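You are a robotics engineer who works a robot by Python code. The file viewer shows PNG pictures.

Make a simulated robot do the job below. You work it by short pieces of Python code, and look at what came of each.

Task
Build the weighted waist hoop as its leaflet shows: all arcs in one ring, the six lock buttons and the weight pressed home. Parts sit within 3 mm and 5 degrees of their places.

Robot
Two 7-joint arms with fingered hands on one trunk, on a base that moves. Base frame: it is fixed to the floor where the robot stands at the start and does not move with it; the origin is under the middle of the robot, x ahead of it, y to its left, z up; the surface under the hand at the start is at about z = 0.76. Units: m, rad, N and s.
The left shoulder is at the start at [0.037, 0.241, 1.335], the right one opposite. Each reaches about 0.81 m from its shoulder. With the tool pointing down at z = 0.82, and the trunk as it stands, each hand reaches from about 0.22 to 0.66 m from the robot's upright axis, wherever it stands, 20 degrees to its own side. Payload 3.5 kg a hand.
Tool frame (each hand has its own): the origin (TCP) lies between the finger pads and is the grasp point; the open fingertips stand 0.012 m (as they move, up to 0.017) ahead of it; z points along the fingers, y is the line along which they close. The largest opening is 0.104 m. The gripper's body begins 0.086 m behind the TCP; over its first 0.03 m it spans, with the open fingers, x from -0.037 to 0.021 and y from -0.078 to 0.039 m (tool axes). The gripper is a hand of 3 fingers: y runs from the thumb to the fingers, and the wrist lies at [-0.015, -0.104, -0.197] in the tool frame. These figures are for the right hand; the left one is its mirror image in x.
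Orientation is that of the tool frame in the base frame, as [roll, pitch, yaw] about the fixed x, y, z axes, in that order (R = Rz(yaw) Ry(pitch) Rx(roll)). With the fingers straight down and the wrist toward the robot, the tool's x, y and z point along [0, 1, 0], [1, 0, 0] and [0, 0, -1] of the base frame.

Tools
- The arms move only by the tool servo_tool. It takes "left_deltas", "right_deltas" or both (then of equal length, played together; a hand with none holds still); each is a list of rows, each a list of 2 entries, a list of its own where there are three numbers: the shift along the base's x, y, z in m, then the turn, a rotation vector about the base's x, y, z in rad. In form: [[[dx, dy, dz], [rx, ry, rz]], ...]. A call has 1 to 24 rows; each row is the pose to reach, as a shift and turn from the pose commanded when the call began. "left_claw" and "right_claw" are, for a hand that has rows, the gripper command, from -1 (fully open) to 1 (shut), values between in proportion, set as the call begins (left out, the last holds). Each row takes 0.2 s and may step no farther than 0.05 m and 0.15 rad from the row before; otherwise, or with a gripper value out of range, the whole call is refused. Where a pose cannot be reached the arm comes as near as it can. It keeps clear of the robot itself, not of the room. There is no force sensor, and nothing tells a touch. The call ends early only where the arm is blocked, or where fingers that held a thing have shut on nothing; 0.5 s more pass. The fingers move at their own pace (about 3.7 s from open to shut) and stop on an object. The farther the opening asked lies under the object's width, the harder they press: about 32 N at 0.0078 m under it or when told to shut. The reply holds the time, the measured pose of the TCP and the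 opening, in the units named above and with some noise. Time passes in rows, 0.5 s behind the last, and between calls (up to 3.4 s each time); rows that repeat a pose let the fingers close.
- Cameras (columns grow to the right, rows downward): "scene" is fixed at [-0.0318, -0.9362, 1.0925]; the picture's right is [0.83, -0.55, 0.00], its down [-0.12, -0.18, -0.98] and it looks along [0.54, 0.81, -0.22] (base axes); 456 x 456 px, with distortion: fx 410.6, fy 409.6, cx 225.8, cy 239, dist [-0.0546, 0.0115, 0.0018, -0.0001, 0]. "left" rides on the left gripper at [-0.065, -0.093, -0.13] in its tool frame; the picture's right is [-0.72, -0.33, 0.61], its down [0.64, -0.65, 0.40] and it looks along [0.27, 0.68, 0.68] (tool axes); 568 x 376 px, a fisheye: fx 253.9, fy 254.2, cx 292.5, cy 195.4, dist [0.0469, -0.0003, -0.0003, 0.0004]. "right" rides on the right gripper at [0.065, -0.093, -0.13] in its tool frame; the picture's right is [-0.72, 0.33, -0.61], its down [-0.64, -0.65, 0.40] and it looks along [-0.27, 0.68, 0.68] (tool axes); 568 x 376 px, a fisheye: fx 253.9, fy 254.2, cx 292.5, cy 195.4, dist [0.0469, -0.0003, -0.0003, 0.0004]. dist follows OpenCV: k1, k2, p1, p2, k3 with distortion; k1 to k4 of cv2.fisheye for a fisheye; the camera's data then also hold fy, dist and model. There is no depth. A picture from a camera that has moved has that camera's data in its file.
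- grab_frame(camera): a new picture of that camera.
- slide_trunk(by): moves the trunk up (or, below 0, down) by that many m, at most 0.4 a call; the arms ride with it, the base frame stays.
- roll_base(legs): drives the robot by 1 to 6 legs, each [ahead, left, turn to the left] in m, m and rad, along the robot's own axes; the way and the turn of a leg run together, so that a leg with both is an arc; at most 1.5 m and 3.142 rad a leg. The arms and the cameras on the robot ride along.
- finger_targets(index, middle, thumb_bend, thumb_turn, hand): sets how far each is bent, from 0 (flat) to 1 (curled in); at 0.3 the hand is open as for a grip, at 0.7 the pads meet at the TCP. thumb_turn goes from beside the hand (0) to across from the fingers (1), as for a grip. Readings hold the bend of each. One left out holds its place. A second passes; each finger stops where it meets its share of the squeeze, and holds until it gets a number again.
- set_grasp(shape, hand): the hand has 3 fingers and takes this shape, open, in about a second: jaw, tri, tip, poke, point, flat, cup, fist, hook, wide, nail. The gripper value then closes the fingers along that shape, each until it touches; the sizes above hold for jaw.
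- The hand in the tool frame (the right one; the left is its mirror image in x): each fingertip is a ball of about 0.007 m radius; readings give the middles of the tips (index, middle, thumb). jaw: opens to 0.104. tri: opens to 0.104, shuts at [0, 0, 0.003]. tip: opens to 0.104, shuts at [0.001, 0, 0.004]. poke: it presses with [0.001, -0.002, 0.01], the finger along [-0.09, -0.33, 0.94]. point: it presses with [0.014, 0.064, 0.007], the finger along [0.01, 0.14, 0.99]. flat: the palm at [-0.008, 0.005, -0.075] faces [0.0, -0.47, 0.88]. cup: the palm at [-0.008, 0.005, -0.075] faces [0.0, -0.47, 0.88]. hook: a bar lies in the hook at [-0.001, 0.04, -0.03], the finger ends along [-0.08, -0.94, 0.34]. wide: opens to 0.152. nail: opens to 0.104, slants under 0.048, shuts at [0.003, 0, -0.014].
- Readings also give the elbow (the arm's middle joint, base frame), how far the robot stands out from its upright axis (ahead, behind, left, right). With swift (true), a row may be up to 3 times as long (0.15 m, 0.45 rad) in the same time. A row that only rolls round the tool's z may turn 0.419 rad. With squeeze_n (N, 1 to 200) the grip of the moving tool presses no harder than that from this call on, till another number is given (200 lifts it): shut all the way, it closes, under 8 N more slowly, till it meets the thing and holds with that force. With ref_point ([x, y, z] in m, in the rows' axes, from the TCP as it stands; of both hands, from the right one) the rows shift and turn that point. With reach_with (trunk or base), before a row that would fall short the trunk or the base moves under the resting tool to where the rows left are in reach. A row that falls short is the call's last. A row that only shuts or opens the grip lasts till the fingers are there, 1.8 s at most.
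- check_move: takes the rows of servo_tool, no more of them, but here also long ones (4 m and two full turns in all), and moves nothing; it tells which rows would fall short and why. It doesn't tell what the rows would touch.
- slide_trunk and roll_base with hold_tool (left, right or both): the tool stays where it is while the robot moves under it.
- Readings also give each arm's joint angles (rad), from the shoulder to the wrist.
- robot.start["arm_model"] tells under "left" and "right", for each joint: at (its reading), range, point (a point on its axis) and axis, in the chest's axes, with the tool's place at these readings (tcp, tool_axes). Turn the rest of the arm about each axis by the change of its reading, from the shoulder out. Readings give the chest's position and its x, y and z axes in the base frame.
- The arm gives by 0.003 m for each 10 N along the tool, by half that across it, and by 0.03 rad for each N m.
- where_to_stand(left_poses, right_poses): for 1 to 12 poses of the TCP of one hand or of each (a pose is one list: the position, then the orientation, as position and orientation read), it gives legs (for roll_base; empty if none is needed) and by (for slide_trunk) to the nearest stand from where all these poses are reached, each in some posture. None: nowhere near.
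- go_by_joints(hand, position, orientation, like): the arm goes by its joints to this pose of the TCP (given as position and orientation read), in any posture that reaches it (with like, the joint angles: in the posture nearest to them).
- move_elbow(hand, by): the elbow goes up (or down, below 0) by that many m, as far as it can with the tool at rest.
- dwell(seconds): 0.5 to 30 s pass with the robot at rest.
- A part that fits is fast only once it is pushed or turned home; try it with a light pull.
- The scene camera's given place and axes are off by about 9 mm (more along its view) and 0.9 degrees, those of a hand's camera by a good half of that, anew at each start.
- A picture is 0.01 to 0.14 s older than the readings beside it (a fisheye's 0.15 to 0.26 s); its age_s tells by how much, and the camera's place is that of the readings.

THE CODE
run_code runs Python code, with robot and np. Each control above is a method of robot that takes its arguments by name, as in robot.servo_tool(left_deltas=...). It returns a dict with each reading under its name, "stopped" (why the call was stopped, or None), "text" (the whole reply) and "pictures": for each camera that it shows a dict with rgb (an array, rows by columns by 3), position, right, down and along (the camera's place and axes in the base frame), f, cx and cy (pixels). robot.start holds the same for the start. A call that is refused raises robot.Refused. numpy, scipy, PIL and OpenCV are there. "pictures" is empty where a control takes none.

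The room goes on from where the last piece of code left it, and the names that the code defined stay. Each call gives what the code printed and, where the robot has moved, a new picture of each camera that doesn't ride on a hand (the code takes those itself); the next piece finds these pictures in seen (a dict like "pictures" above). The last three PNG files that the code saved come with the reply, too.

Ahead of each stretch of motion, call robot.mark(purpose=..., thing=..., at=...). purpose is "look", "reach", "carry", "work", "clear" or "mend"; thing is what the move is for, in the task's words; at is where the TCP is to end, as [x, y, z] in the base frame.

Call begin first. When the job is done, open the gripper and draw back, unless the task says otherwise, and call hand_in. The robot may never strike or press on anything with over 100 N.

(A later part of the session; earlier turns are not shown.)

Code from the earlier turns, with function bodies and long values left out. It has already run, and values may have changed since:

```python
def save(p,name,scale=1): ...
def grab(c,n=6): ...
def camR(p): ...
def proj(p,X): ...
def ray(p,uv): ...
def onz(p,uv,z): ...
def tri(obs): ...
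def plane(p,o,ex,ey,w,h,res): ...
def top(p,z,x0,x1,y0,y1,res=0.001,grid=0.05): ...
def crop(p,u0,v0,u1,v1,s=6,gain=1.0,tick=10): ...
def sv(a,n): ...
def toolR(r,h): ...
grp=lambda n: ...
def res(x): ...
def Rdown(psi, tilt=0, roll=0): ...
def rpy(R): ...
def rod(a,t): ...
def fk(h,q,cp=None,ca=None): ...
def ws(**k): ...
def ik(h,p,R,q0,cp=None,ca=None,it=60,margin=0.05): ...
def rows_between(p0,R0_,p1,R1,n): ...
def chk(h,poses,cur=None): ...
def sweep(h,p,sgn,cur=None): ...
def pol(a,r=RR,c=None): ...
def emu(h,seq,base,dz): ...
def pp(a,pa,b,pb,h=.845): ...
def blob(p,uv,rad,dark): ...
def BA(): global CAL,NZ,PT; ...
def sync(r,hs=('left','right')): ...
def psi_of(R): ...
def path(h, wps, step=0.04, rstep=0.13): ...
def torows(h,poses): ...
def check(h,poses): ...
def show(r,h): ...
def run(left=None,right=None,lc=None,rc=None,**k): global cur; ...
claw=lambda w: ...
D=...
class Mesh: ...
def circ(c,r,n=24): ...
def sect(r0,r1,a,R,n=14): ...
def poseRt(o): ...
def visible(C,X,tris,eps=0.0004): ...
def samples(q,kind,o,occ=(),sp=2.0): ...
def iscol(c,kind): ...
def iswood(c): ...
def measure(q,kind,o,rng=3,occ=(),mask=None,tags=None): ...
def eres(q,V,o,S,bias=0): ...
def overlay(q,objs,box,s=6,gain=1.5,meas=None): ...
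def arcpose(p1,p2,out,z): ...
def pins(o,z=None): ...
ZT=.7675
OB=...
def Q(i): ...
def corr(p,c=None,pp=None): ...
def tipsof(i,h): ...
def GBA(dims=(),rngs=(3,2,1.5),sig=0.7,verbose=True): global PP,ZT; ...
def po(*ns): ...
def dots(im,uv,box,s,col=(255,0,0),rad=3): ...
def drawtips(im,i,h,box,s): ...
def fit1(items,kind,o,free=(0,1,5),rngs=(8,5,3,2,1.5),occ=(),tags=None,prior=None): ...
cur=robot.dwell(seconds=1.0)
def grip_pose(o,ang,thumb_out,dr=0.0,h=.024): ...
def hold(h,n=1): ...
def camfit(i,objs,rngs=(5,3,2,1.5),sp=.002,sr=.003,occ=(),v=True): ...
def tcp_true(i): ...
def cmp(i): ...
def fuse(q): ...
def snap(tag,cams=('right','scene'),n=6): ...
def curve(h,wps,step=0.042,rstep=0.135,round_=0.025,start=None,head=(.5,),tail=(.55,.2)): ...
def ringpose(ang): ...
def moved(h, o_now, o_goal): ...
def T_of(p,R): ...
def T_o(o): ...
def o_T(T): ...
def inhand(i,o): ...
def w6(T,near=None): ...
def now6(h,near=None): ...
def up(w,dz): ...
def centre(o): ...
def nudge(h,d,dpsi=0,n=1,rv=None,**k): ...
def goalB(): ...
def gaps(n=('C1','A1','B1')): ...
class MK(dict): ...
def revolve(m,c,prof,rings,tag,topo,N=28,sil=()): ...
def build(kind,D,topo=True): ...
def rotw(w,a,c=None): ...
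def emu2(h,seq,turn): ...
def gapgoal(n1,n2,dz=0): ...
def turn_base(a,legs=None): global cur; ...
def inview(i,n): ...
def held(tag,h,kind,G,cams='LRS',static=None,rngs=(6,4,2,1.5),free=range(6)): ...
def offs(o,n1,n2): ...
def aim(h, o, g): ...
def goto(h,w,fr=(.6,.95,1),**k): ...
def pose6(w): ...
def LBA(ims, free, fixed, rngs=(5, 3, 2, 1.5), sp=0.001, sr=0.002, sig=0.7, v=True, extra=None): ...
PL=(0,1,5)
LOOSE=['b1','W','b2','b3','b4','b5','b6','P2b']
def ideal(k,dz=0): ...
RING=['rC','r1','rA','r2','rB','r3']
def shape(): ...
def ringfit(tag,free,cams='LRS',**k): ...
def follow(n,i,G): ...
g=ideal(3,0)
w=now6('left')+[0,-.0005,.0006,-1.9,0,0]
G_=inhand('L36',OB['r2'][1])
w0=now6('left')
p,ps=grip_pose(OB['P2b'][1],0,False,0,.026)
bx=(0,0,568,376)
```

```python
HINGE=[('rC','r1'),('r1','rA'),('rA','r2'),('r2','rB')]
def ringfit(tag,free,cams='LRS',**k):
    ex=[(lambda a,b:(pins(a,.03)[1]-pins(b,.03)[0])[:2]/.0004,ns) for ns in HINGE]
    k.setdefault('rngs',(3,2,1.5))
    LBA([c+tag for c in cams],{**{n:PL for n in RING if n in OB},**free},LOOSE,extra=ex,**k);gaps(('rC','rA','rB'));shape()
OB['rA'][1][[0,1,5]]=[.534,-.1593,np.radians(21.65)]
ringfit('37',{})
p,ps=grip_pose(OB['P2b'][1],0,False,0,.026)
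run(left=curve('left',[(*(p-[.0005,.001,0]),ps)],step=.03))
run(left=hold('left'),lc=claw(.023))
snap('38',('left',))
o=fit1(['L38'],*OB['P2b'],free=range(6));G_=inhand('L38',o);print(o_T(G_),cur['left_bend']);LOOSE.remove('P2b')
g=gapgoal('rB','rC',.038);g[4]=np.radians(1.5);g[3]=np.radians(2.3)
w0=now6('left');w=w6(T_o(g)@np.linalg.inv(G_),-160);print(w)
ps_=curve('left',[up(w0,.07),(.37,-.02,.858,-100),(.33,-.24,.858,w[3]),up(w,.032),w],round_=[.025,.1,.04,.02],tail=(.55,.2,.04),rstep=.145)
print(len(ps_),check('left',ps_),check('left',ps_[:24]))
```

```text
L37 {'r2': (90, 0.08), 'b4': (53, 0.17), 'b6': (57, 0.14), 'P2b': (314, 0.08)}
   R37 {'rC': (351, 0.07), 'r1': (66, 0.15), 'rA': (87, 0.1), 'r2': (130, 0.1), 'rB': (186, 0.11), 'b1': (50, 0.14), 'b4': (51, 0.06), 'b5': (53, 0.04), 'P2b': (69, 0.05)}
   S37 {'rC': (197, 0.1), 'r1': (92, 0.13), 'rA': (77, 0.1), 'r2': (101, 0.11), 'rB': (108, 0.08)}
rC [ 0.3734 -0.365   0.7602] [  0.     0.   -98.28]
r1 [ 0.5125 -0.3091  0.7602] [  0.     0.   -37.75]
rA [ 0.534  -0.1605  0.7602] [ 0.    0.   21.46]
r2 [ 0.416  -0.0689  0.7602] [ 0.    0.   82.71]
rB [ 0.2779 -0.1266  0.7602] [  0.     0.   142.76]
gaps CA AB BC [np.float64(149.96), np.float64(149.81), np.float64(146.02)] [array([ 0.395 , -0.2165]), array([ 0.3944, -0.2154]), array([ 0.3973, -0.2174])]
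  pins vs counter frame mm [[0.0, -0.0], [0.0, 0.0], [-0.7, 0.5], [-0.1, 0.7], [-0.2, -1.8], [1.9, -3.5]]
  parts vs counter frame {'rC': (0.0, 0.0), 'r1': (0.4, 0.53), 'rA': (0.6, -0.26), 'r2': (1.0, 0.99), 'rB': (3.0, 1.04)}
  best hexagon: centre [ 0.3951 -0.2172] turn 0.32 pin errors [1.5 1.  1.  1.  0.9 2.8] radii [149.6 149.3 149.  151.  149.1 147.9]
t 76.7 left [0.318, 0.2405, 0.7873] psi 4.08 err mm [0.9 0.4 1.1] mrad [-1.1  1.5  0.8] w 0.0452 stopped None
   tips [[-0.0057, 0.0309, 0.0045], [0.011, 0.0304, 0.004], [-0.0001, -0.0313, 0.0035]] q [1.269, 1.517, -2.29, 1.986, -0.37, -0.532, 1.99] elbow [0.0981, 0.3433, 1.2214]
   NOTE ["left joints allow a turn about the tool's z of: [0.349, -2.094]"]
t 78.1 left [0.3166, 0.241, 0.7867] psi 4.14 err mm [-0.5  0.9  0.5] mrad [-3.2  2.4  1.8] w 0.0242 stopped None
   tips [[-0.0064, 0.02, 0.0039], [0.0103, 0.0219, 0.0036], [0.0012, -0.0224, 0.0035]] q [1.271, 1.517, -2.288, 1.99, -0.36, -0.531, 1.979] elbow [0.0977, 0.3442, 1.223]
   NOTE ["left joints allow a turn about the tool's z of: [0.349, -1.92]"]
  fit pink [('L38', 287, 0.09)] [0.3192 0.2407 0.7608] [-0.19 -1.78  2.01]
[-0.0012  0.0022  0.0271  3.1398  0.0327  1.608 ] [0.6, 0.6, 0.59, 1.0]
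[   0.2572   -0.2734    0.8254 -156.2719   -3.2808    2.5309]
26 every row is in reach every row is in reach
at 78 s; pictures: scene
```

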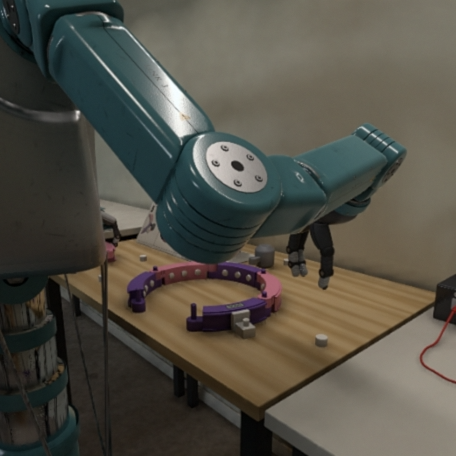

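```python
def pink_at(first,second_dir,dz_first,roll,pitch=0):
    # pose with the first hole's bottom at first + dz, heading for the point second_dir
    d=np.array(second_dir[:2])-first[:2];o=np.r_[0,0,0,np.radians(roll),np.radians(pitch),np.arctan2(d[1],d[0])-np.pi/2]
    o[:3]=np.array(first)+[0,0,dz_first]-pins(o,D['hlp'])[0];return o
pB=pins(OB['rB'][1])[1];pC=pins(OB['rC'][1])[0]
g=pink_at(pB,pC,.006,2.3,.8)
w=w6(T_o(g)@np.linalg.inv(G_),-160);print(w)
ps_=curve('left',[up(w0,.07)-[0,0,0,10,0,0],(.365,-.02,.858,-85),(.335,-.22,.858,-135),up(w,.032),w],round_=[.025,.1,.04,.02],tail=(.55,.2,.04),rstep=.145)
print(len(ps_))
robot.mark(purpose='carry',thing='pink arc',at=[float(w[0]),float(w[1]),.786])
run(left=ps_)
snap('39',('left','right','scene'))
OB['r3']=('pink',g);follow('r3','L39',G_);ringfit('39',dict(r3=range(6)),rngs=(4,3,2,1.5));G_=inhand('L39',OB['r3'][1]);print(o_T(G_));offs(OB['r3'][1],'rB','rC');cmp('L39')
ks=RING+LOOSE
sv(overlay(Q('L39'),[OB[k] for k in ks],(0,0,568,376),2.4,1.3),'a.png');sv(overlay(Q('R39'),[OB[k] for k in ks],(100,0,380,200),5),'b.png')
```

```text
[   0.2587   -0.2758    0.8254 -156.2733   -2.5813    2.5039]
23
t 83.1 left [0.2581, -0.2736, 0.8256] psi -156.29 err mm [-0.6  2.2  0.2] mrad [ 1.2 -1.1 -0.3] w 0.0258 stopped None
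   tips [[-0.0064, 0.02, 0.0039], [0.0112, 0.0199, 0.0027], [-0.0003, -0.0232, 0.0031]] q [1.182, 0.023, -1.815, 1.539, 1.669, -1.073, -1.332] elbow [0.3364, 0.0281, 1.1069]
   NOTE ["left joints allow a turn about the tool's z of: [1.396, -1.396]"]
  fit pink [('L39', 253, 0.1)] [ 0.258  -0.2758  0.799 ] [   3.15   -1.06 -156.81]
   L39 {'rC': (149, 0.09), 'rB': (252, 0.11), 'r3': (250, 0.11)}
   R39 {'rC': (331, 0.07), 'r1': (65, 0.13), 'rA': (86, 0.11), 'r2': (131, 0.08), 'rB': (60, 0.06), 'r3': (136, 0.12), 'b1': (50, 0.12), 'b4': (52, 0.05), 'b5': (34, 0.11)}
   S39 {'rC': (186, 0.13), 'r1': (92, 0.12), 'rA': (73, 0.1), 'r2': (79, 0.14), 'rB': (38, 0.12), 'r3': (85, 0.15)}
rC [ 0.3733 -0.3649  0.7602] [  0.     0.   -98.24]
r1 [ 0.5126 -0.3089  0.7602] [  0.    0.  -37.7]
rA [ 0.5341 -0.1601  0.7602] [ 0.    0.   21.36]
r2 [ 0.4161 -0.0685  0.7602] [ 0.    0.   82.85]
rB [ 0.2779 -0.1264  0.7602] [  0.     0.   142.74]
r3 [ 0.258  -0.2777  0.7986] [   3.32   -1.01 -156.78]
gaps CA AB BC [np.float64(150.18), np.float64(149.97), np.float64(146.13)] [array([ 0.3948, -0.2164]), array([ 0.3944, -0.2148]), array([ 0.3973, -0.2172])]
  pins vs counter frame mm [[0.0, 0.0], [0.0, 0.0], [-0.5, 0.6], [0.4, 1.0], [0.1, -1.8], [2.1, -3.3]]
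  parts vs counter frame {'rC': (0.0, 0.0), 'r1': (0.4, 0.54), 'rA': (0.7, -0.4), 'r2': (0.5, 1.09), 'rB': (2.9, 0.98), 'r3': (6.1, 1.46)}
  best hexagon: centre [ 0.3952 -0.217 ] turn 0.28 pin errors [1.4 1.1 1.1 1.3 1.  2.8] radii [149.8 149.3 149.  151.3 149.  147.9]
[ 0.0002  0.002   0.0277 -3.1277  0.064   1.577 ]
  hole bottom - pin top (mm) [[-1.77, -1.49, 4.4], [3.91, -3.06, 13.08]] tilt [ 3.32 -1.01] seat [33.76 42.43]
   L39 true-read [ 0.  -2.5  0.7] [-1.3 -0.1  0.4] true-cmd [-0.6 -0.3  0.9] [-0.1 -1.2  0.1]
at 83 s; pictures: scene, a.png, b.png
```

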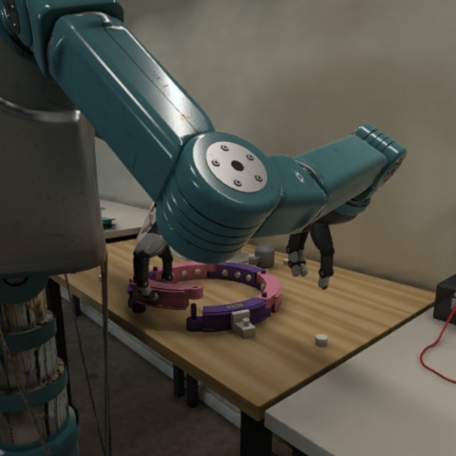

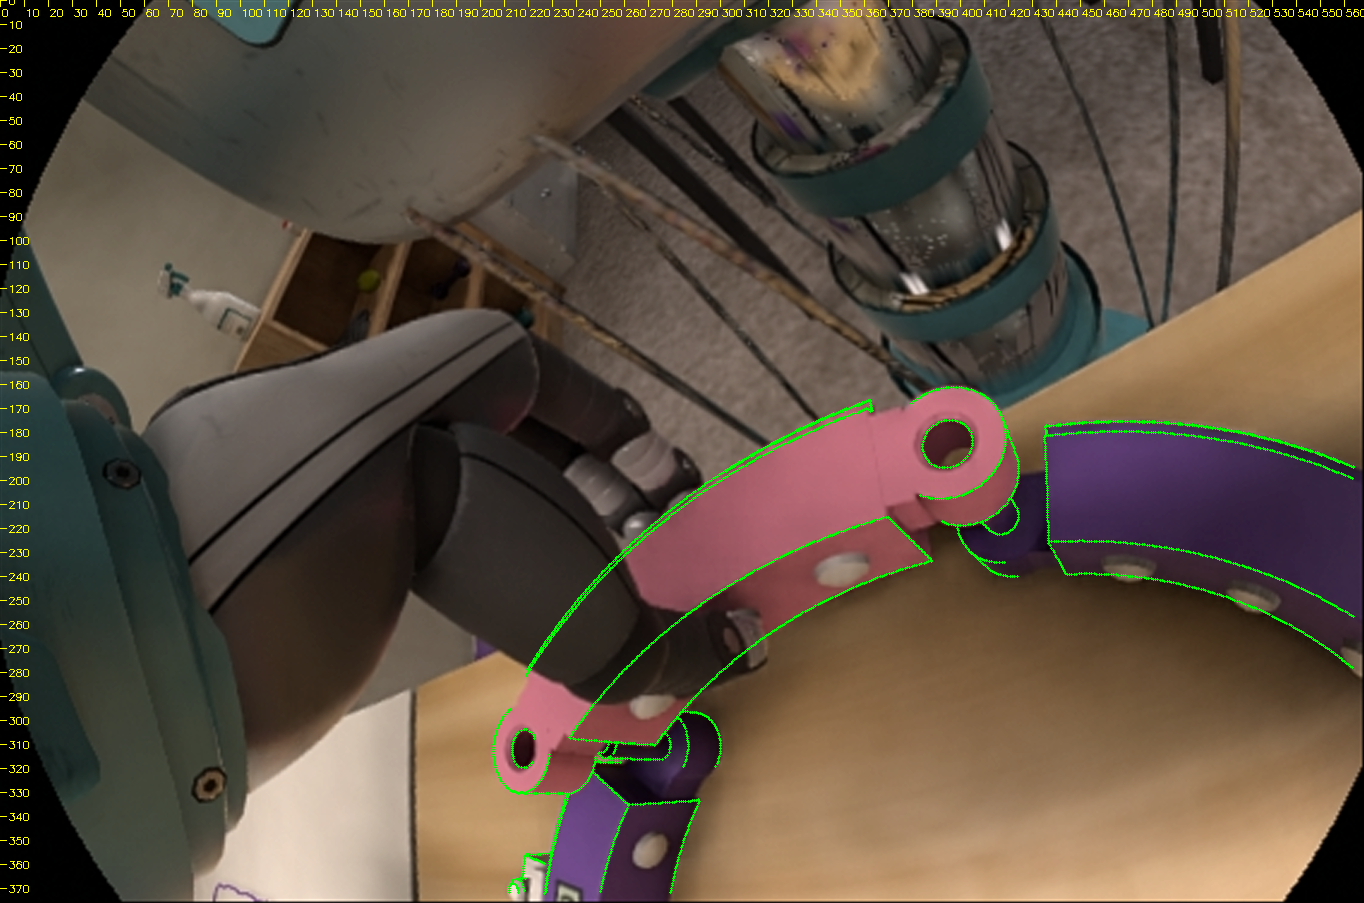

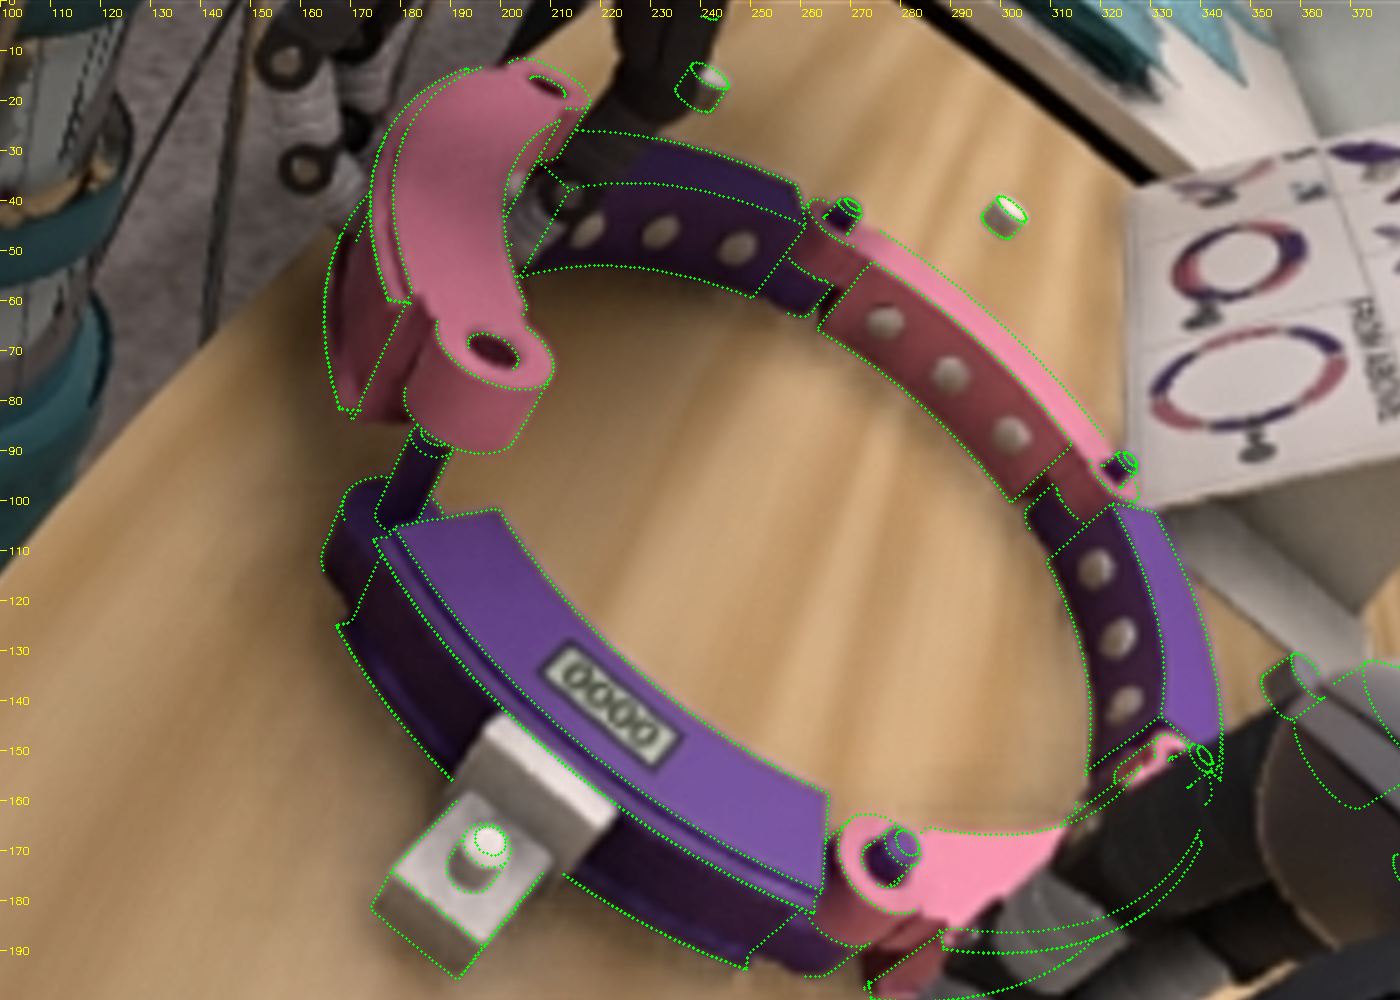

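```python
pB=pins(OB['rB'][1])[1];pC=pins(OB['rC'][1])[0]
w=aim('left',OB['r3'][1],pink_at(pB+[-.0002,.0004,0],pC,.002,3.0,-.2));w0=now6('left',w[3])
robot.mark(purpose='work',thing='pink arc',at=[float(w[0]),float(w[1]),.786])
run(left=[pose6(v) for v in(w0+(w-w0)*.7,w,up(w,-.003),up(w,-.006),up(w,-.0078),up(w,-.008))])
snap('40',('left','right','scene'))
follow('r3','L40',G_);ringfit('40',dict(r3=range(6)));G_=inhand('L40',OB['r3'][1]);print(o_T(G_));offs(OB['r3'][1],'rB','rC');cmp('L40')
```

```text
t 84.6 left [0.2572, -0.2745, 0.8152] psi -158.00 err mm [-0.6 -0.2  0.9] mrad [ 3.3 -2.3  0.6] w 0.0258 stopped None
   tips [[-0.0064, 0.02, 0.0039], [0.0112, 0.0199, 0.0027], [-0.0003, -0.0232, 0.0031]] q [1.168, 0.002, -1.831, 1.501, 1.66, -1.087, -1.367] elbow [0.3332, 0.0206, 1.1024]
   NOTE ["left joints allow a turn about the tool's z of: [1.396, -1.571]"]
  fit pink [('L40', 229, 0.12)] [ 0.2575 -0.2737  0.7881] [   0.31    0.07 -158.38]
   L40 {'rC': (105, 0.11), 'rB': (242, 0.09), 'r3': (230, 0.12)}
   R40 {'rC': (315, 0.08), 'r1': (67, 0.12), 'rA': (86, 0.12), 'r2': (131, 0.1), 'rB': (57, 0.06), 'r3': (145, 0.12), 'b1': (50, 0.12), 'b4': (52, 0.05), 'b5': (39, 0.09)}
   S40 {'rC': (178, 0.13), 'r1': (93, 0.12), 'rA': (75, 0.1), 'r2': (80, 0.17), 'rB': (40, 0.12), 'r3': (78, 0.31)}
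rC [ 0.3734 -0.3649  0.7602] [  0.     0.   -98.26]
r1 [ 0.5126 -0.3089  0.7602] [  0.     0.   -37.68]
rA [ 0.5341 -0.1602  0.7602] [ 0.    0.   21.34]
r2 [ 0.4161 -0.0685  0.7602] [ 0.    0.   82.84]
rB [ 0.2779 -0.1264  0.7602] [  0.     0.   142.72]
r3 [ 0.2579 -0.274   0.7877] [   0.53    0.07 -158.33]
gaps CA AB BC [np.float64(150.17), np.float64(149.97), np.float64(146.23)] [array([ 0.3949, -0.2165]), array([ 0.3944, -0.2148]), array([ 0.3973, -0.2172])]
  pins vs counter frame mm [[0.0, 0.0], [0.0, 0.0], [-0.6, 0.7], [0.3, 1.1], [-0.0, -1.7], [2.0, -3.3]]
  parts vs counter frame {'rC': (0.0, 0.0), 'r1': (0.5, 0.58), 'rA': (0.8, -0.39), 'r2': (0.5, 1.1), 'rB': (2.9, 0.98), 'r3': (3.0, -0.07)}
  best hexagon: centre [ 0.3952 -0.217 ] turn 0.30 pin errors [1.3 1.  1.1 1.3 1.  2.7] radii [149.8 149.4 148.9 151.3 149.  147.9]
[-0.0007  0.002   0.0276  3.1159  0.0608  1.5737]
  hole bottom - pin top (mm) [[0.29, 1.48, -2.44], [2.12, -1.85, -1.06]] tilt [0.53 0.07] seat [26.87 28.25]
   L40 true-read [0.8 0.8 0.2] [ 0.6  1.  -0.7] true-cmd [0.2 0.6 1.1] [ 3.9 -1.3 -0.1]
at 85 s; pictures: scene
```

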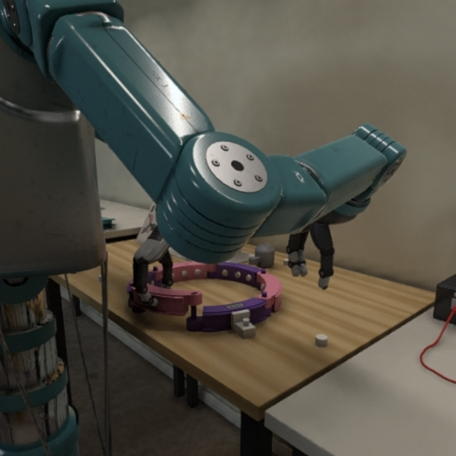

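```python
o=OB['r3'][1];g=o.copy();g[:3]+=[-.0021,.0023,-.0015];g[3]+=np.radians(1.5)
w=aim('left',o,g)
goto('left',w,(.35,.7,.97,1))
snap('41',('left','right','scene'))
follow('r3','L41',G_);ringfit('41',dict(r3=range(6)),rngs=(5,3,2,1.5));G_=inhand('L41',OB['r3'][1]);print(o_T(G_));offs(OB['r3'][1],'rB','rC');cmp('L41')
sv(overlay(Q('L41'),[OB[k] for k in ks],(180,120,500,376),4,1.5),'a.png')
```

```text
t 85.4 left [0.2562, -0.2693, 0.8124] psi -157.97 err mm [ 0.7  2.1 -0.4] mrad [-0.6  2.6 -0.7] w 0.0258 stopped None
   tips [[-0.0064, 0.02, 0.0039], [0.0112, 0.0199, 0.0027], [-0.0003, -0.0232, 0.0031]] q [1.159, 0.033, -1.831, 1.538, 1.642, -1.061, -1.374] elbow [0.3345, 0.0266, 1.1034]
   NOTE ["left joints allow a turn about the tool's z of: [1.571, -1.571]"]
  fit pink [('L41', 241, 0.1)] [ 0.2571 -0.2707  0.785 ] [   3.57   -0.46 -158.33]
   L41 {'rC': (98, 0.17), 'rB': (195, 0.09), 'r3': (237, 0.1)}
   R41 {'rC': (319, 0.08), 'r1': (67, 0.12), 'rA': (86, 0.1), 'r2': (131, 0.11), 'rB': (55, 0.08), 'r3': (143, 0.08), 'b1': (50, 0.11), 'b4': (52, 0.07), 'b5': (43, 0.06)}
   S41 {'rC': (183, 0.14), 'r1': (94, 0.13), 'rA': (74, 0.09), 'r2': (79, 0.12), 'rB': (40, 0.14), 'r3': (78, 0.13)}
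rC [ 0.3734 -0.3649  0.7602] [  0.     0.   -98.27]
r1 [ 0.5126 -0.3089  0.7602] [  0.     0.   -37.67]
rA [ 0.5341 -0.1602  0.7602] [ 0.    0.   21.38]
r2 [ 0.4159 -0.0688  0.7602] [ 0.   0.  83.1]
rB [ 0.2768 -0.1261  0.7602] [  0.     0.   141.71]
r3 [ 0.2557 -0.2723  0.7855] [   3.46   -0.46 -158.43]
gaps CA AB BC [np.float64(150.16), np.float64(150.1), np.float64(147.82)] [array([ 0.395 , -0.2165]), array([ 0.3944, -0.2149]), array([ 0.3945, -0.2191])]
  pins vs counter frame mm [[0.0, 0.0], [0.0, 0.0], [-0.7, 0.8], [0.1, 1.1], [-0.4, -2.6], [-0.5, -2.6]]
  parts vs counter frame {'rC': (0.0, 0.0), 'r1': (0.5, 0.61), 'rA': (0.8, -0.34), 'r2': (1.0, 1.37), 'rB': (2.6, -0.02), 'r3': (0.2, -0.15)}
  best hexagon: centre [ 0.3948 -0.217 ] turn 0.33 pin errors [1.2 0.6 0.7 1.5 1.8 1.2] radii [149.4 149.6 149.4 151.5 148.2 150. ]
[-0.0002  0.0019  0.0274  3.1393  0.0637  1.5747]
  hole bottom - pin top (mm) [[0.45, 3.39, -8.71], [-0.44, 0.97, 0.34]] tilt [ 3.46 -0.46] seat [20.64 29.69]
   L41 true-read [-0.7 -1.4  0.5] [0.6 1.5 0.1] true-cmd [-0.   0.7  0.1] [-0.   4.1 -0.6]
at 85 s; pictures: scene, a.png
```

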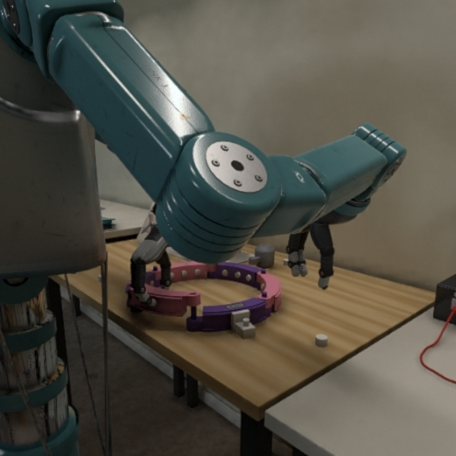

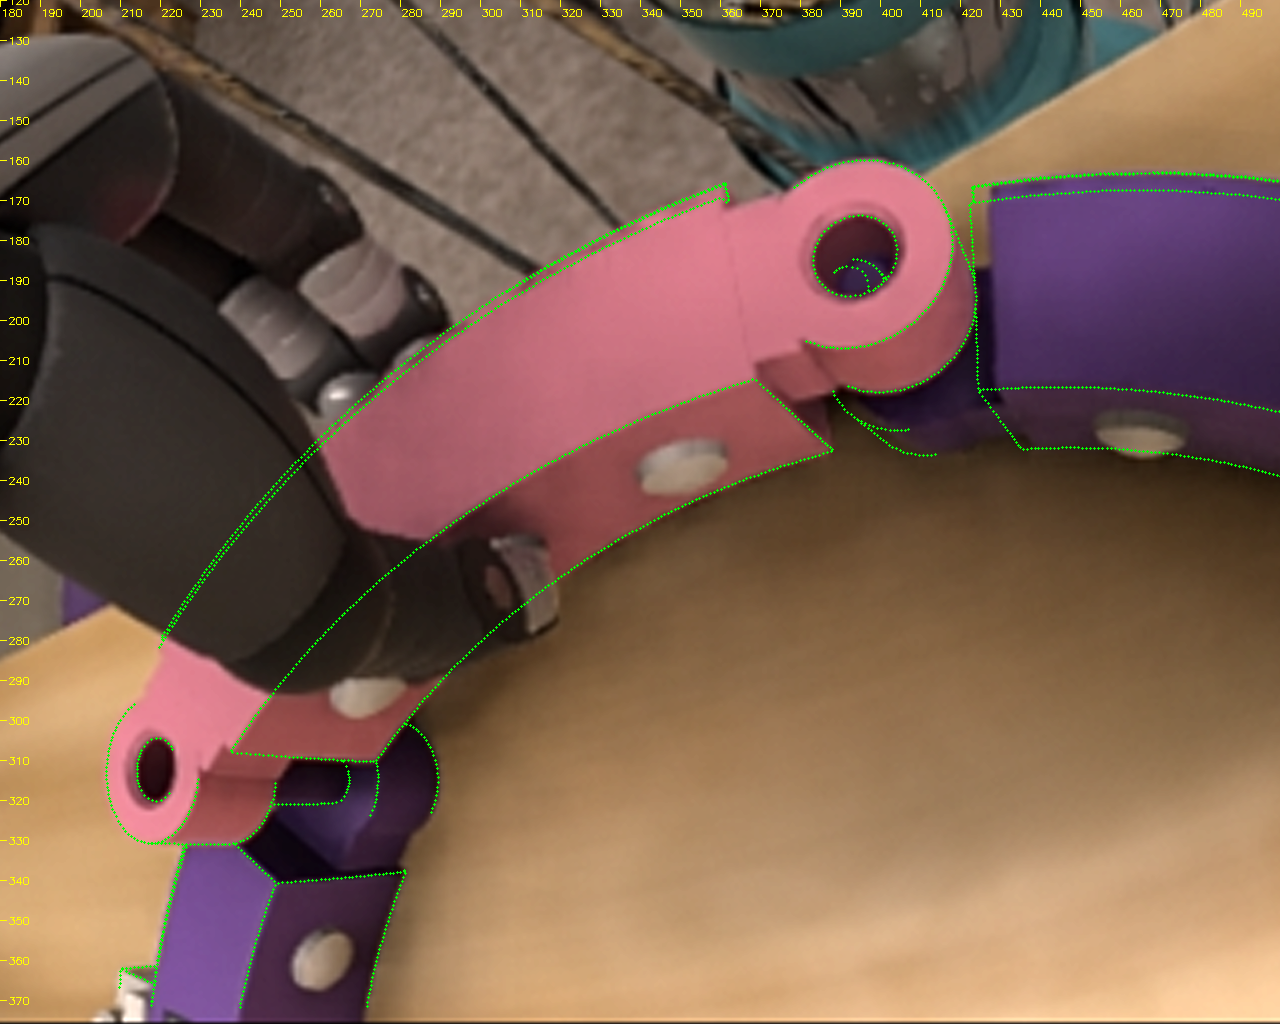

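```python
HINGE.append(('rB','r3'));OB['rB'][1][:2]+=[.0018,.0022]
ringfit('41',dict(r3=range(6)),rngs=(3,2,1.5),v=False);offs(OB['r3'][1],'rB','rC')
o=OB['r3'][1]
g1=ideal(5,.0225);g1[3]=np.radians(1.5);g2=ideal(5,.018)
w1=aim('left',o,g1);w=aim('left',o,g2);print(now6('left'),w)
run(left=[pose6(v) for v in(w1,w,up(w,-.005),up(w,-.009),up(w,-.0108),up(w,-.011))])
snap('42',('left','right','scene'))
follow('r3','L42',G_);ringfit('42',dict(r3=range(6)),rngs=(4,3,2,1.5));G_=inhand('L42',OB['r3'][1]);print(o_T(G_));offs(OB['r3'][1],'rB','rC');cmp('L42')
sv(overlay(Q('L42'),[OB[k] for k in ks],(180,120,500,376),4,1.5),'a.png')
```

```text
gaps CA AB BC [np.float64(150.12), np.float64(149.53), np.float64(150.29)] [array([ 0.395 , -0.2164]), array([ 0.3946, -0.2144]), array([ 0.394 , -0.2184])]
  pins vs counter frame mm [[0.0, 0.0], [0.0, 0.0], [-0.6, 0.6], [0.8, 1.1], [1.0, -1.2], [-0.7, 0.1]]
  parts vs counter frame {'rC': (0.0, 0.0), 'r1': (0.4, 0.54), 'rA': (0.7, -0.56), 'r2': (0.4, 0.9), 'rB': (0.5, -0.79), 'r3': (0.5, 0.05)}
  best hexagon: centre [ 0.395  -0.2164] turn 0.01 pin errors [0.1 0.2 0.8 1.3 1.6 0.7] radii [150.1 150.  149.3 151.3 148.5 150.7]
  hole bottom - pin top (mm) [[0.12, 0.51, -8.54], [-0.43, 0.89, 0.53]] tilt [ 3.47 -0.5 ] seat [20.81 29.89]
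[   0.2555   -0.2714    0.8128 -157.9342   -3.3845    3.6958] [   0.2561   -0.2725    0.8053 -158.2221   -3.8921    0.2225]
t 86.9 left [0.2551, -0.2717, 0.7955] psi -157.93 err mm [-1.   0.8  1.2] mrad [-3.4  0.1  5. ] w 0.0262 stopped None
   tips [[-0.0064, 0.02, 0.0039], [0.0112, 0.0199, 0.0027], [0.0009, -0.0225, 0.0027]] q [1.129, -0.023, -1.847, 1.429, 1.653, -1.094, -1.395] elbow [0.3294, 0.0109, 1.0917]
   NOTE ["left joints allow a turn about the tool's z of: [1.047, -1.571]"]
  fit pink [('L42', 215, 0.11)] [ 0.2558 -0.2719  0.7689] [   0.17   -0.28 -158.89]
   L42 {'rC': (133, 0.1), 'rB': (275, 0.12), 'r3': (193, 0.12)}
   R42 {'rC': (298, 0.06), 'r1': (67, 0.14), 'rA': (80, 0.11), 'r2': (130, 0.1), 'rB': (62, 0.05), 'r3': (127, 0.13), 'b1': (50, 0.12), 'b4': (51, 0.04), 'b5': (31, 0.12)}
   S42 {'rC': (171, 0.15), 'r1': (95, 0.12), 'rA': (69, 0.1), 'r2': (68, 0.14), 'rB': (29, 0.07), 'r3': (65, 0.14)}
rC [ 0.3733 -0.3651  0.7602] [  0.     0.   -98.11]
r1 [ 0.5124 -0.3088  0.7602] [  0.     0.   -37.65]
rA [ 0.5339 -0.1601  0.7602] [ 0.    0.   21.39]
r2 [ 0.4161 -0.0677  0.7602] [ 0.    0.   82.31]
rB [ 0.2773 -0.1244  0.7602] [  0.     0.   142.17]
r3 [ 0.2558 -0.2729  0.768 ] [   0.41   -0.46 -158.89]
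gaps CA AB BC [np.float64(150.18), np.float64(149.98), np.float64(149.07)] [array([ 0.3945, -0.2166]), array([ 0.3942, -0.2148]), array([ 0.3958, -0.2164])]
  pins vs counter frame mm [[0.0, -0.0], [0.0, -0.0], [-0.4, 0.5], [0.8, 1.0], [0.7, -0.0], [1.3, -0.5]]
  parts vs counter frame {'rC': (0.0, 0.0), 'r1': (0.4, 0.46), 'rA': (0.7, -0.49), 'r2': (0.6, 0.42), 'rB': (1.0, 0.29), 'r3': (0.7, -0.78)}
  best hexagon: centre [ 0.3948 -0.2164] turn 0.01 pin errors [0.4 0.5 0.9 0.9 0.4 1.1] radii [150.4 150.  149.2 150.9 149.7 149. ]
[ 0.0001  0.0025  0.0275 -3.1408  0.0744  1.5869]
  hole bottom - pin top (mm) [[0.41, 0.41, -22.19], [-0.22, -0.83, -21.13]] tilt [ 0.41 -0.46] seat [7.13 8.19]
   L42 true-read [ 1.2 -0.6  0.1] [-0.5  0.2 -0.2] true-cmd [0.2 0.2 1.2] [-3.9  0.3  4.7]
at 87 s; pictures: scene, a.png
```

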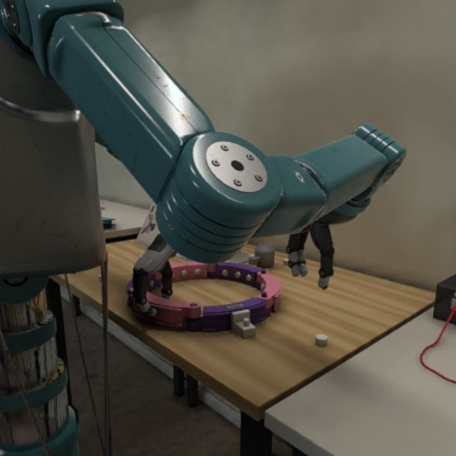

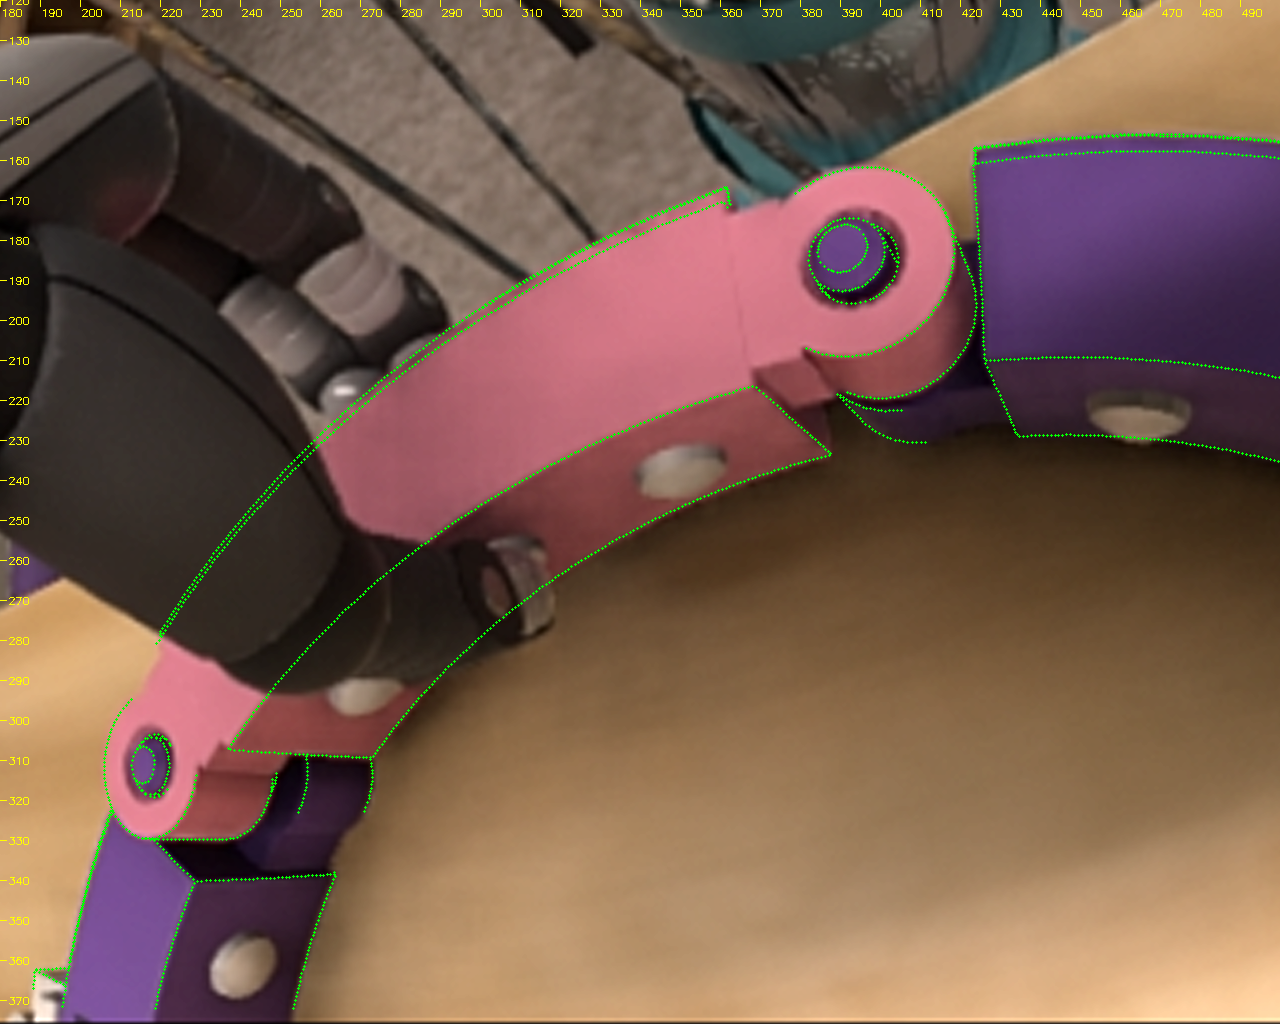

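```python
HINGE.append(('r3','rC'))
w=now6('left')+[-.0002,.0002,0,.4,.2,-.2]
run(left=[pose6(up(w,-d)) for d in(.0035,.007,.009,.0096)])
snap('43',('left','right','scene'))
follow('r3','L43',G_);ringfit('43',dict(r3=range(6)),rngs=(4,3,2,1.5));G_=inhand('L43',OB['r3'][1]);print(o_T(G_));offs(OB['r3'][1],'rB','rC');cmp('L43');po('b4','b5','b6','b1')
```

```text
t 87.9 left [0.2551, -0.2721, 0.7877] psi -158.02 err mm [-0.8  0.2  3. ] mrad [ 0.8  4.5 -3.3] w 0.0258 stopped None
   tips [[-0.0062, 0.0187, 0.0037], [0.0112, 0.0199, 0.0027], [0.0009, -0.0225, 0.0027]] q [1.08, -0.024, -1.808, 1.393, 1.618, -1.133, -1.415] elbow [0.3206, 0.0128, 1.0809]
   NOTE ["left joints allow a turn about the tool's z of: [1.047, -1.745]"]
  fit pink [('L43', 205, 0.1)] [ 0.2555 -0.2718  0.761 ] [  -0.03   -0.7  -159.38]
   L43 {'rC': (146, 0.07), 'rB': (255, 0.11), 'r3': (183, 0.12)}
   R43 {'rC': (305, 0.07), 'r1': (67, 0.17), 'rA': (83, 0.12), 'r2': (131, 0.1), 'rB': (64, 0.05), 'r3': (137, 0.14), 'b1': (50, 0.13), 'b4': (51, 0.04), 'b5': (12, 0.55)}
   S43 {'rC': (180, 0.11), 'r1': (92, 0.12), 'rA': (72, 0.1), 'r2': (63, 0.13), 'rB': (27, 0.07), 'r3': (68, 0.13)}
rC [ 0.373  -0.3652  0.7602] [  0.     0.   -97.61]
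r1 [ 0.5123 -0.3087  0.7602] [  0.     0.   -37.94]
rA [ 0.5341 -0.1601  0.7602] [ 0.    0.   21.44]
r2 [ 0.4163 -0.0676  0.7602] [ 0.    0.   82.12]
rB [ 0.2776 -0.124   0.7602] [  0.     0.   142.23]
r3 [ 0.2553 -0.2723  0.7605] [  -0.03   -0.53 -159.47]
gaps CA AB BC [np.float64(150.1), np.float64(149.99), np.float64(149.79)] [array([ 0.3929, -0.2165]), array([ 0.3944, -0.2149]), array([ 0.3961, -0.2158])]
  pins vs counter frame mm [[0.0, 0.0], [0.0, 0.0], [1.2, -0.8], [3.5, 0.1], [3.7, 0.8], [3.3, 1.1]]
  parts vs counter frame {'rC': (0.0, 0.0), 'r1': (0.9, -0.32), 'rA': (2.6, -0.95), 'r2': (3.6, -0.27), 'rB': (3.7, -0.16), 'r3': (1.8, -1.86)}
  best hexagon: centre [ 0.3948 -0.2163] turn -0.55 pin errors [1.4 0.7 0.7 0.9 0.4 1.3] radii [151.4 149.5 149.4 150.9 150.  148.8]
[ 0.      0.0023  0.0273 -3.1408  0.0701  1.596 ]
  hole bottom - pin top (mm) [[0.53, 0.57, -29.13], [-0.68, -0.11, -29.2]] tilt [-0.03 -0.53] seat [0.19 0.11]
   L43 true-read [0.8 0.  0.2] [-2.  -1.1 -0.4] true-cmd [0.  0.2 3.2] [-1.2  3.3 -3.7]
b4 [0.3996 0.1463 0.7602] [0.   0.   1.11]
b5 [0.243  0.0272 0.7602] [ 0.    0.   -2.16]
b6 [0.197  0.1339 0.7602] [ 0.    0.   -0.51]
b1 [ 0.4546 -0.5094  0.7602] [ 0.   0.  -1.2]
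at 88 s; pictures: scene
```

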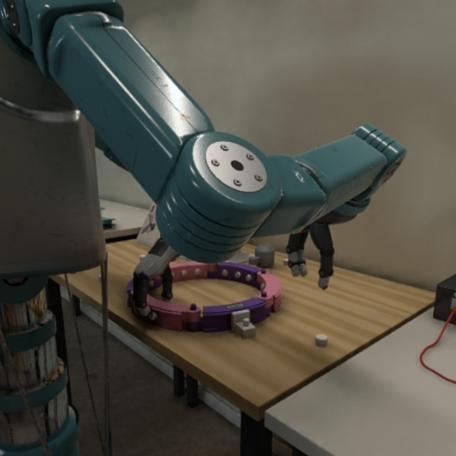

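```python
w=now6('left')+[.0005,.0004,.0022,.5,0,0]
goto('left',w,(.6,.97,1))
snap('44',('left','right','scene'))
follow('r3','L44',G_);ringfit('44',dict(r3=range(6)),rngs=(4,3,2,1.5));G_=inhand('L44',OB['r3'][1]);print(o_T(G_));offs(OB['r3'][1],'rB','rC');cmp('L44')
```

```text
t 88.8 left [0.2562, -0.2721, 0.7883] psi -157.56 err mm [-0.2 -0.2  1.4] mrad [ 0.6  2.2 -4. ] w 0.0259 stopped None
   tips [[-0.0062, 0.0187, 0.0037], [0.0112, 0.0199, 0.0027], [0.0009, -0.0225, 0.0027]] q [1.082, -0.019, -1.806, 1.4, 1.614, -1.129, -1.407] elbow [0.3216, 0.013, 1.083]
   NOTE ["left joints allow a turn about the tool's z of: [1.047, -1.745]"]
  fit pink [('L44', 201, 0.12)] [ 0.2563 -0.2714  0.7616] [  -0.14   -0.69 -159.48]
   L44 {'rC': (147, 0.08), 'rB': (274, 0.11), 'r3': (177, 0.11)}
   R44 {'rC': (300, 0.07), 'r1': (68, 0.11), 'rA': (81, 0.12), 'r2': (130, 0.1), 'rB': (64, 0.05), 'r3': (134, 0.14), 'b1': (50, 0.15), 'b4': (52, 0.05), 'b5': (14, 0.35)}
   S44 {'rC': (177, 0.12), 'r1': (94, 0.13), 'rA': (71, 0.09), 'r2': (54, 0.14), 'rB': (25, 0.08), 'r3': (73, 0.15)}
rC [ 0.3731 -0.3652  0.7602] [  0.     0.   -97.64]
r1 [ 0.5124 -0.3087  0.7602] [  0.     0.   -37.97]
rA [ 0.5342 -0.1601  0.7602] [ 0.    0.   21.42]
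r2 [ 0.4166 -0.0674  0.7602] [ 0.    0.   82.03]
rB [ 0.2778 -0.1238  0.7602] [  0.     0.   142.24]
r3 [ 0.2556 -0.2721  0.7608] [  -0.08   -0.64 -159.45]
gaps CA AB BC [np.float64(150.05), np.float64(149.97), np.float64(149.86)] [array([ 0.3931, -0.2165]), array([ 0.3946, -0.2149]), array([ 0.3964, -0.2156])]
  pins vs counter frame mm [[0.0, 0.0], [0.0, 0.0], [1.2, -0.8], [3.4, 0.1], [3.6, 1.0], [3.3, 1.2]]
  parts vs counter frame {'rC': (0.0, 0.0), 'r1': (0.8, -0.33), 'rA': (2.5, -0.94), 'r2': (3.6, -0.33), 'rB': (3.7, -0.12), 'r3': (1.9, -1.81)}
  best hexagon: centre [ 0.395  -0.2162] turn -0.55 pin errors [1.4 0.7 0.7 0.8 0.4 1.3] radii [151.4 149.5 149.4 150.8 150.1 148.7]
[ 0.0002  0.0021  0.027  -3.1403  0.0729  1.6034]
  hole bottom - pin top (mm) [[0.57, 0.59, -28.82], [-0.49, 0.04, -29.03]] tilt [-0.08 -0.64] seat [0.5  0.29]
   L44 true-read [-0.2  0.3 -0.4] [-0.6  0.6 -0.5] true-cmd [-0.4  0.2  1. ] [-0.1  2.8 -4.5]
at 89 s; pictures: scene
```

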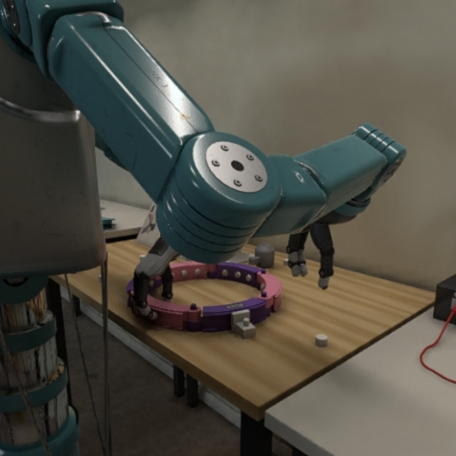

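```python
w=now6('left')+[-.0002,-.0001,.0018,.3,0,0]
goto('left',w,(.7,1,1))
snap('45',('left','right','scene'))
follow('r3','L45',G_);ringfit('45',dict(r3=range(6)),rngs=(4,3,2,1.5));G_=inhand('L45',OB['r3'][1]);print(o_T(G_));offs(OB['r3'][1],'rB','rC');cmp('L45')
```

```text
t 89.6 left [0.2577, -0.2707, 0.789] psi -157.05 err mm [1.5 1.3 0.3] mrad [ 2.4  3.  -0.2] w 0.026 stopped None
   tips [[-0.0062, 0.0187, 0.0037], [0.0112, 0.0199, 0.0027], [0.0009, -0.0225, 0.0027]] q [1.084, -0.014, -1.805, 1.408, 1.613, -1.127, -1.395] elbow [0.3217, 0.0121, 1.0818]
   NOTE ["left joints allow a turn about the tool's z of: [1.047, -1.571]"]
  fit pink [('L45', 213, 0.12)] [ 0.2569 -0.2707  0.7623] [  -0.47   -1.02 -158.93]
   L45 {'rC': (156, 0.09), 'rB': (258, 0.11), 'r3': (189, 0.1)}
   R45 {'rC': (298, 0.07), 'r1': (70, 0.13), 'rA': (82, 0.1), 'r2': (132, 0.09), 'rB': (65, 0.07), 'r3': (134, 0.12), 'b1': (50, 0.11), 'b4': (52, 0.05), 'b5': (16, 0.11)}
   S45 {'rC': (175, 0.13), 'r1': (93, 0.14), 'rA': (72, 0.09), 'r2': (56, 0.14), 'rB': (24, 0.09), 'r3': (62, 0.11)}
rC [ 0.3733 -0.365   0.7602] [  0.     0.   -97.88]
r1 [ 0.5125 -0.3087  0.7602] [  0.     0.   -37.88]
rA [ 0.5342 -0.1601  0.7602] [ 0.    0.   21.39]
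r2 [ 0.4168 -0.0672  0.7602] [ 0.    0.   81.84]
rB [ 0.278  -0.1233  0.7602] [  0.     0.   142.32]
r3 [ 0.256  -0.2716  0.7619] [  -0.45   -1.15 -158.98]
gaps CA AB BC [np.float64(150.05), np.float64(149.92), np.float64(149.81)] [array([ 0.3939, -0.2164]), array([ 0.3946, -0.2148]), array([ 0.3967, -0.215 ])]
  pins vs counter frame mm [[0.0, 0.0], [0.0, 0.0], [0.4, -0.2], [2.1, 0.5], [2.3, 1.2], [2.8, 0.9]]
  parts vs counter frame {'rC': (0.0, 0.0), 'r1': (0.3, 0.0), 'rA': (1.4, -0.72), 'r2': (2.4, -0.28), 'rB': (2.7, 0.2), 'r3': (1.6, -1.1)}
  best hexagon: centre [ 0.3952 -0.216 ] turn -0.35 pin errors [1.1 0.4 0.8 0.7 0.5 1.4] radii [151.1 149.9 149.2 150.6 150.4 148.6]
[-0.      0.0027  0.0275  3.1378  0.0811  1.6033]
  hole bottom - pin top (mm) [[0.21, 0.53, -27.43], [0.28, 0.35, -28.6]] tilt [-0.45 -1.15] seat [1.89 0.72]
   L45 true-read [-0.8 -0.6  0.5] [-1.5  1.  -1.6] true-cmd [0.8 0.7 0.7] [ 0.9  4.  -1.8]
at 90 s; pictures: scene
```

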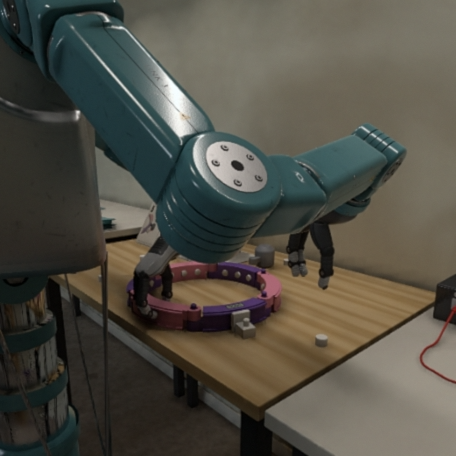

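```python
w0=now6('left');w=w0+[-.0003,-.0003,0,1.0,.4,0]
run(left=[pose6(v) for v in(w0+(w-w0)*.7,w,up(w,-.0012),up(w,-.0014))])
snap('46',('left','right','scene'))
follow('r3','L46',G_);ringfit('46',dict(r3=range(6)),rngs=(4,3,2,1.5));G_=inhand('L46',OB['r3'][1]);print(o_T(G_));offs(OB['r3'][1],'rB','rC');cmp('L46')
```

```text
t 90.5 left [0.2572, -0.2697, 0.7879] psi -155.90 err mm [1.3 2.6 0.6] mrad [ 4.3 -3.7  2.3] w 0.026 stopped None
   tips [[-0.0062, 0.0187, 0.0037], [0.0112, 0.0199, 0.0027], [-0.0005, -0.0228, 0.0031]] q [1.08, -0.01, -1.805, 1.41, 1.606, -1.117, -1.379] elbow [0.3212, 0.0157, 1.0832]
   NOTE ["left joints allow a turn about the tool's z of: [1.047, -1.571]"]
  fit pink [('L46', 211, 0.1)] [ 0.2569 -0.2696  0.7614] [  -0.13   -0.52 -158.11]
   L46 {'rC': (167, 0.1), 'rB': (254, 0.11), 'r3': (195, 0.11)}
   R46 {'rC': (293, 0.08), 'r1': (68, 0.15), 'rA': (83, 0.11), 'r2': (132, 0.1), 'rB': (65, 0.07), 'r3': (139, 0.13), 'b1': (50, 0.1), 'b4': (51, 0.06), 'b5': (15, 0.11)}
   S46 {'rC': (177, 0.12), 'r1': (92, 0.14), 'rA': (73, 0.1), 'r2': (57, 0.14), 'rB': (25, 0.1), 'r3': (71, 0.3)}
rC [ 0.3736 -0.3649  0.7602] [  0.     0.   -98.39]
r1 [ 0.5124 -0.3087  0.7602] [  0.     0.   -37.74]
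rA [ 0.5339 -0.16    0.7602] [ 0.    0.   21.43]
r2 [ 0.4163 -0.0672  0.7602] [ 0.    0.   81.96]
rB [ 0.2775 -0.1235  0.7602] [  0.     0.   142.31]
r3 [ 0.2562 -0.2716  0.7615] [  -0.12   -0.31 -158.26]
gaps CA AB BC [np.float64(150.19), np.float64(150.02), np.float64(149.29)] [array([ 0.3955, -0.2165]), array([ 0.3943, -0.2148]), array([ 0.3962, -0.2153])]
  pins vs counter frame mm [[0.0, 0.0], [0.0, 0.0], [-1.3, 1.2], [-0.8, 1.4], [-1.0, 0.6], [0.5, -0.6]]
  parts vs counter frame {'rC': (0.0, 0.0), 'r1': (1.2, 0.65), 'rA': (1.6, -0.18), 'r2': (1.4, 0.35), 'rB': (0.4, 0.7), 'r3': (0.2, 0.13)}
  best hexagon: centre [ 0.3951 -0.2161] turn 0.24 pin errors [0.1 0.7 0.9 0.6 0.4 1.1] radii [150.1 150.6 149.1 150.5 150.3 149. ]
[-0.0003  0.0022  0.0277 -3.1407  0.0678  1.61  ]
  hole bottom - pin top (mm) [[-0.39, 0.69, -27.95], [0.42, 0.24, -28.26]] tilt [-0.12 -0.31] seat [1.37 1.06]
   L46 true-read [-0.5 -2.1  1.4] [-1.4 -0.6 -2.2] true-cmd [0.9 0.6 1.9] [ 2.9 -4.3  0.1]
at 91 s; pictures: scene
```

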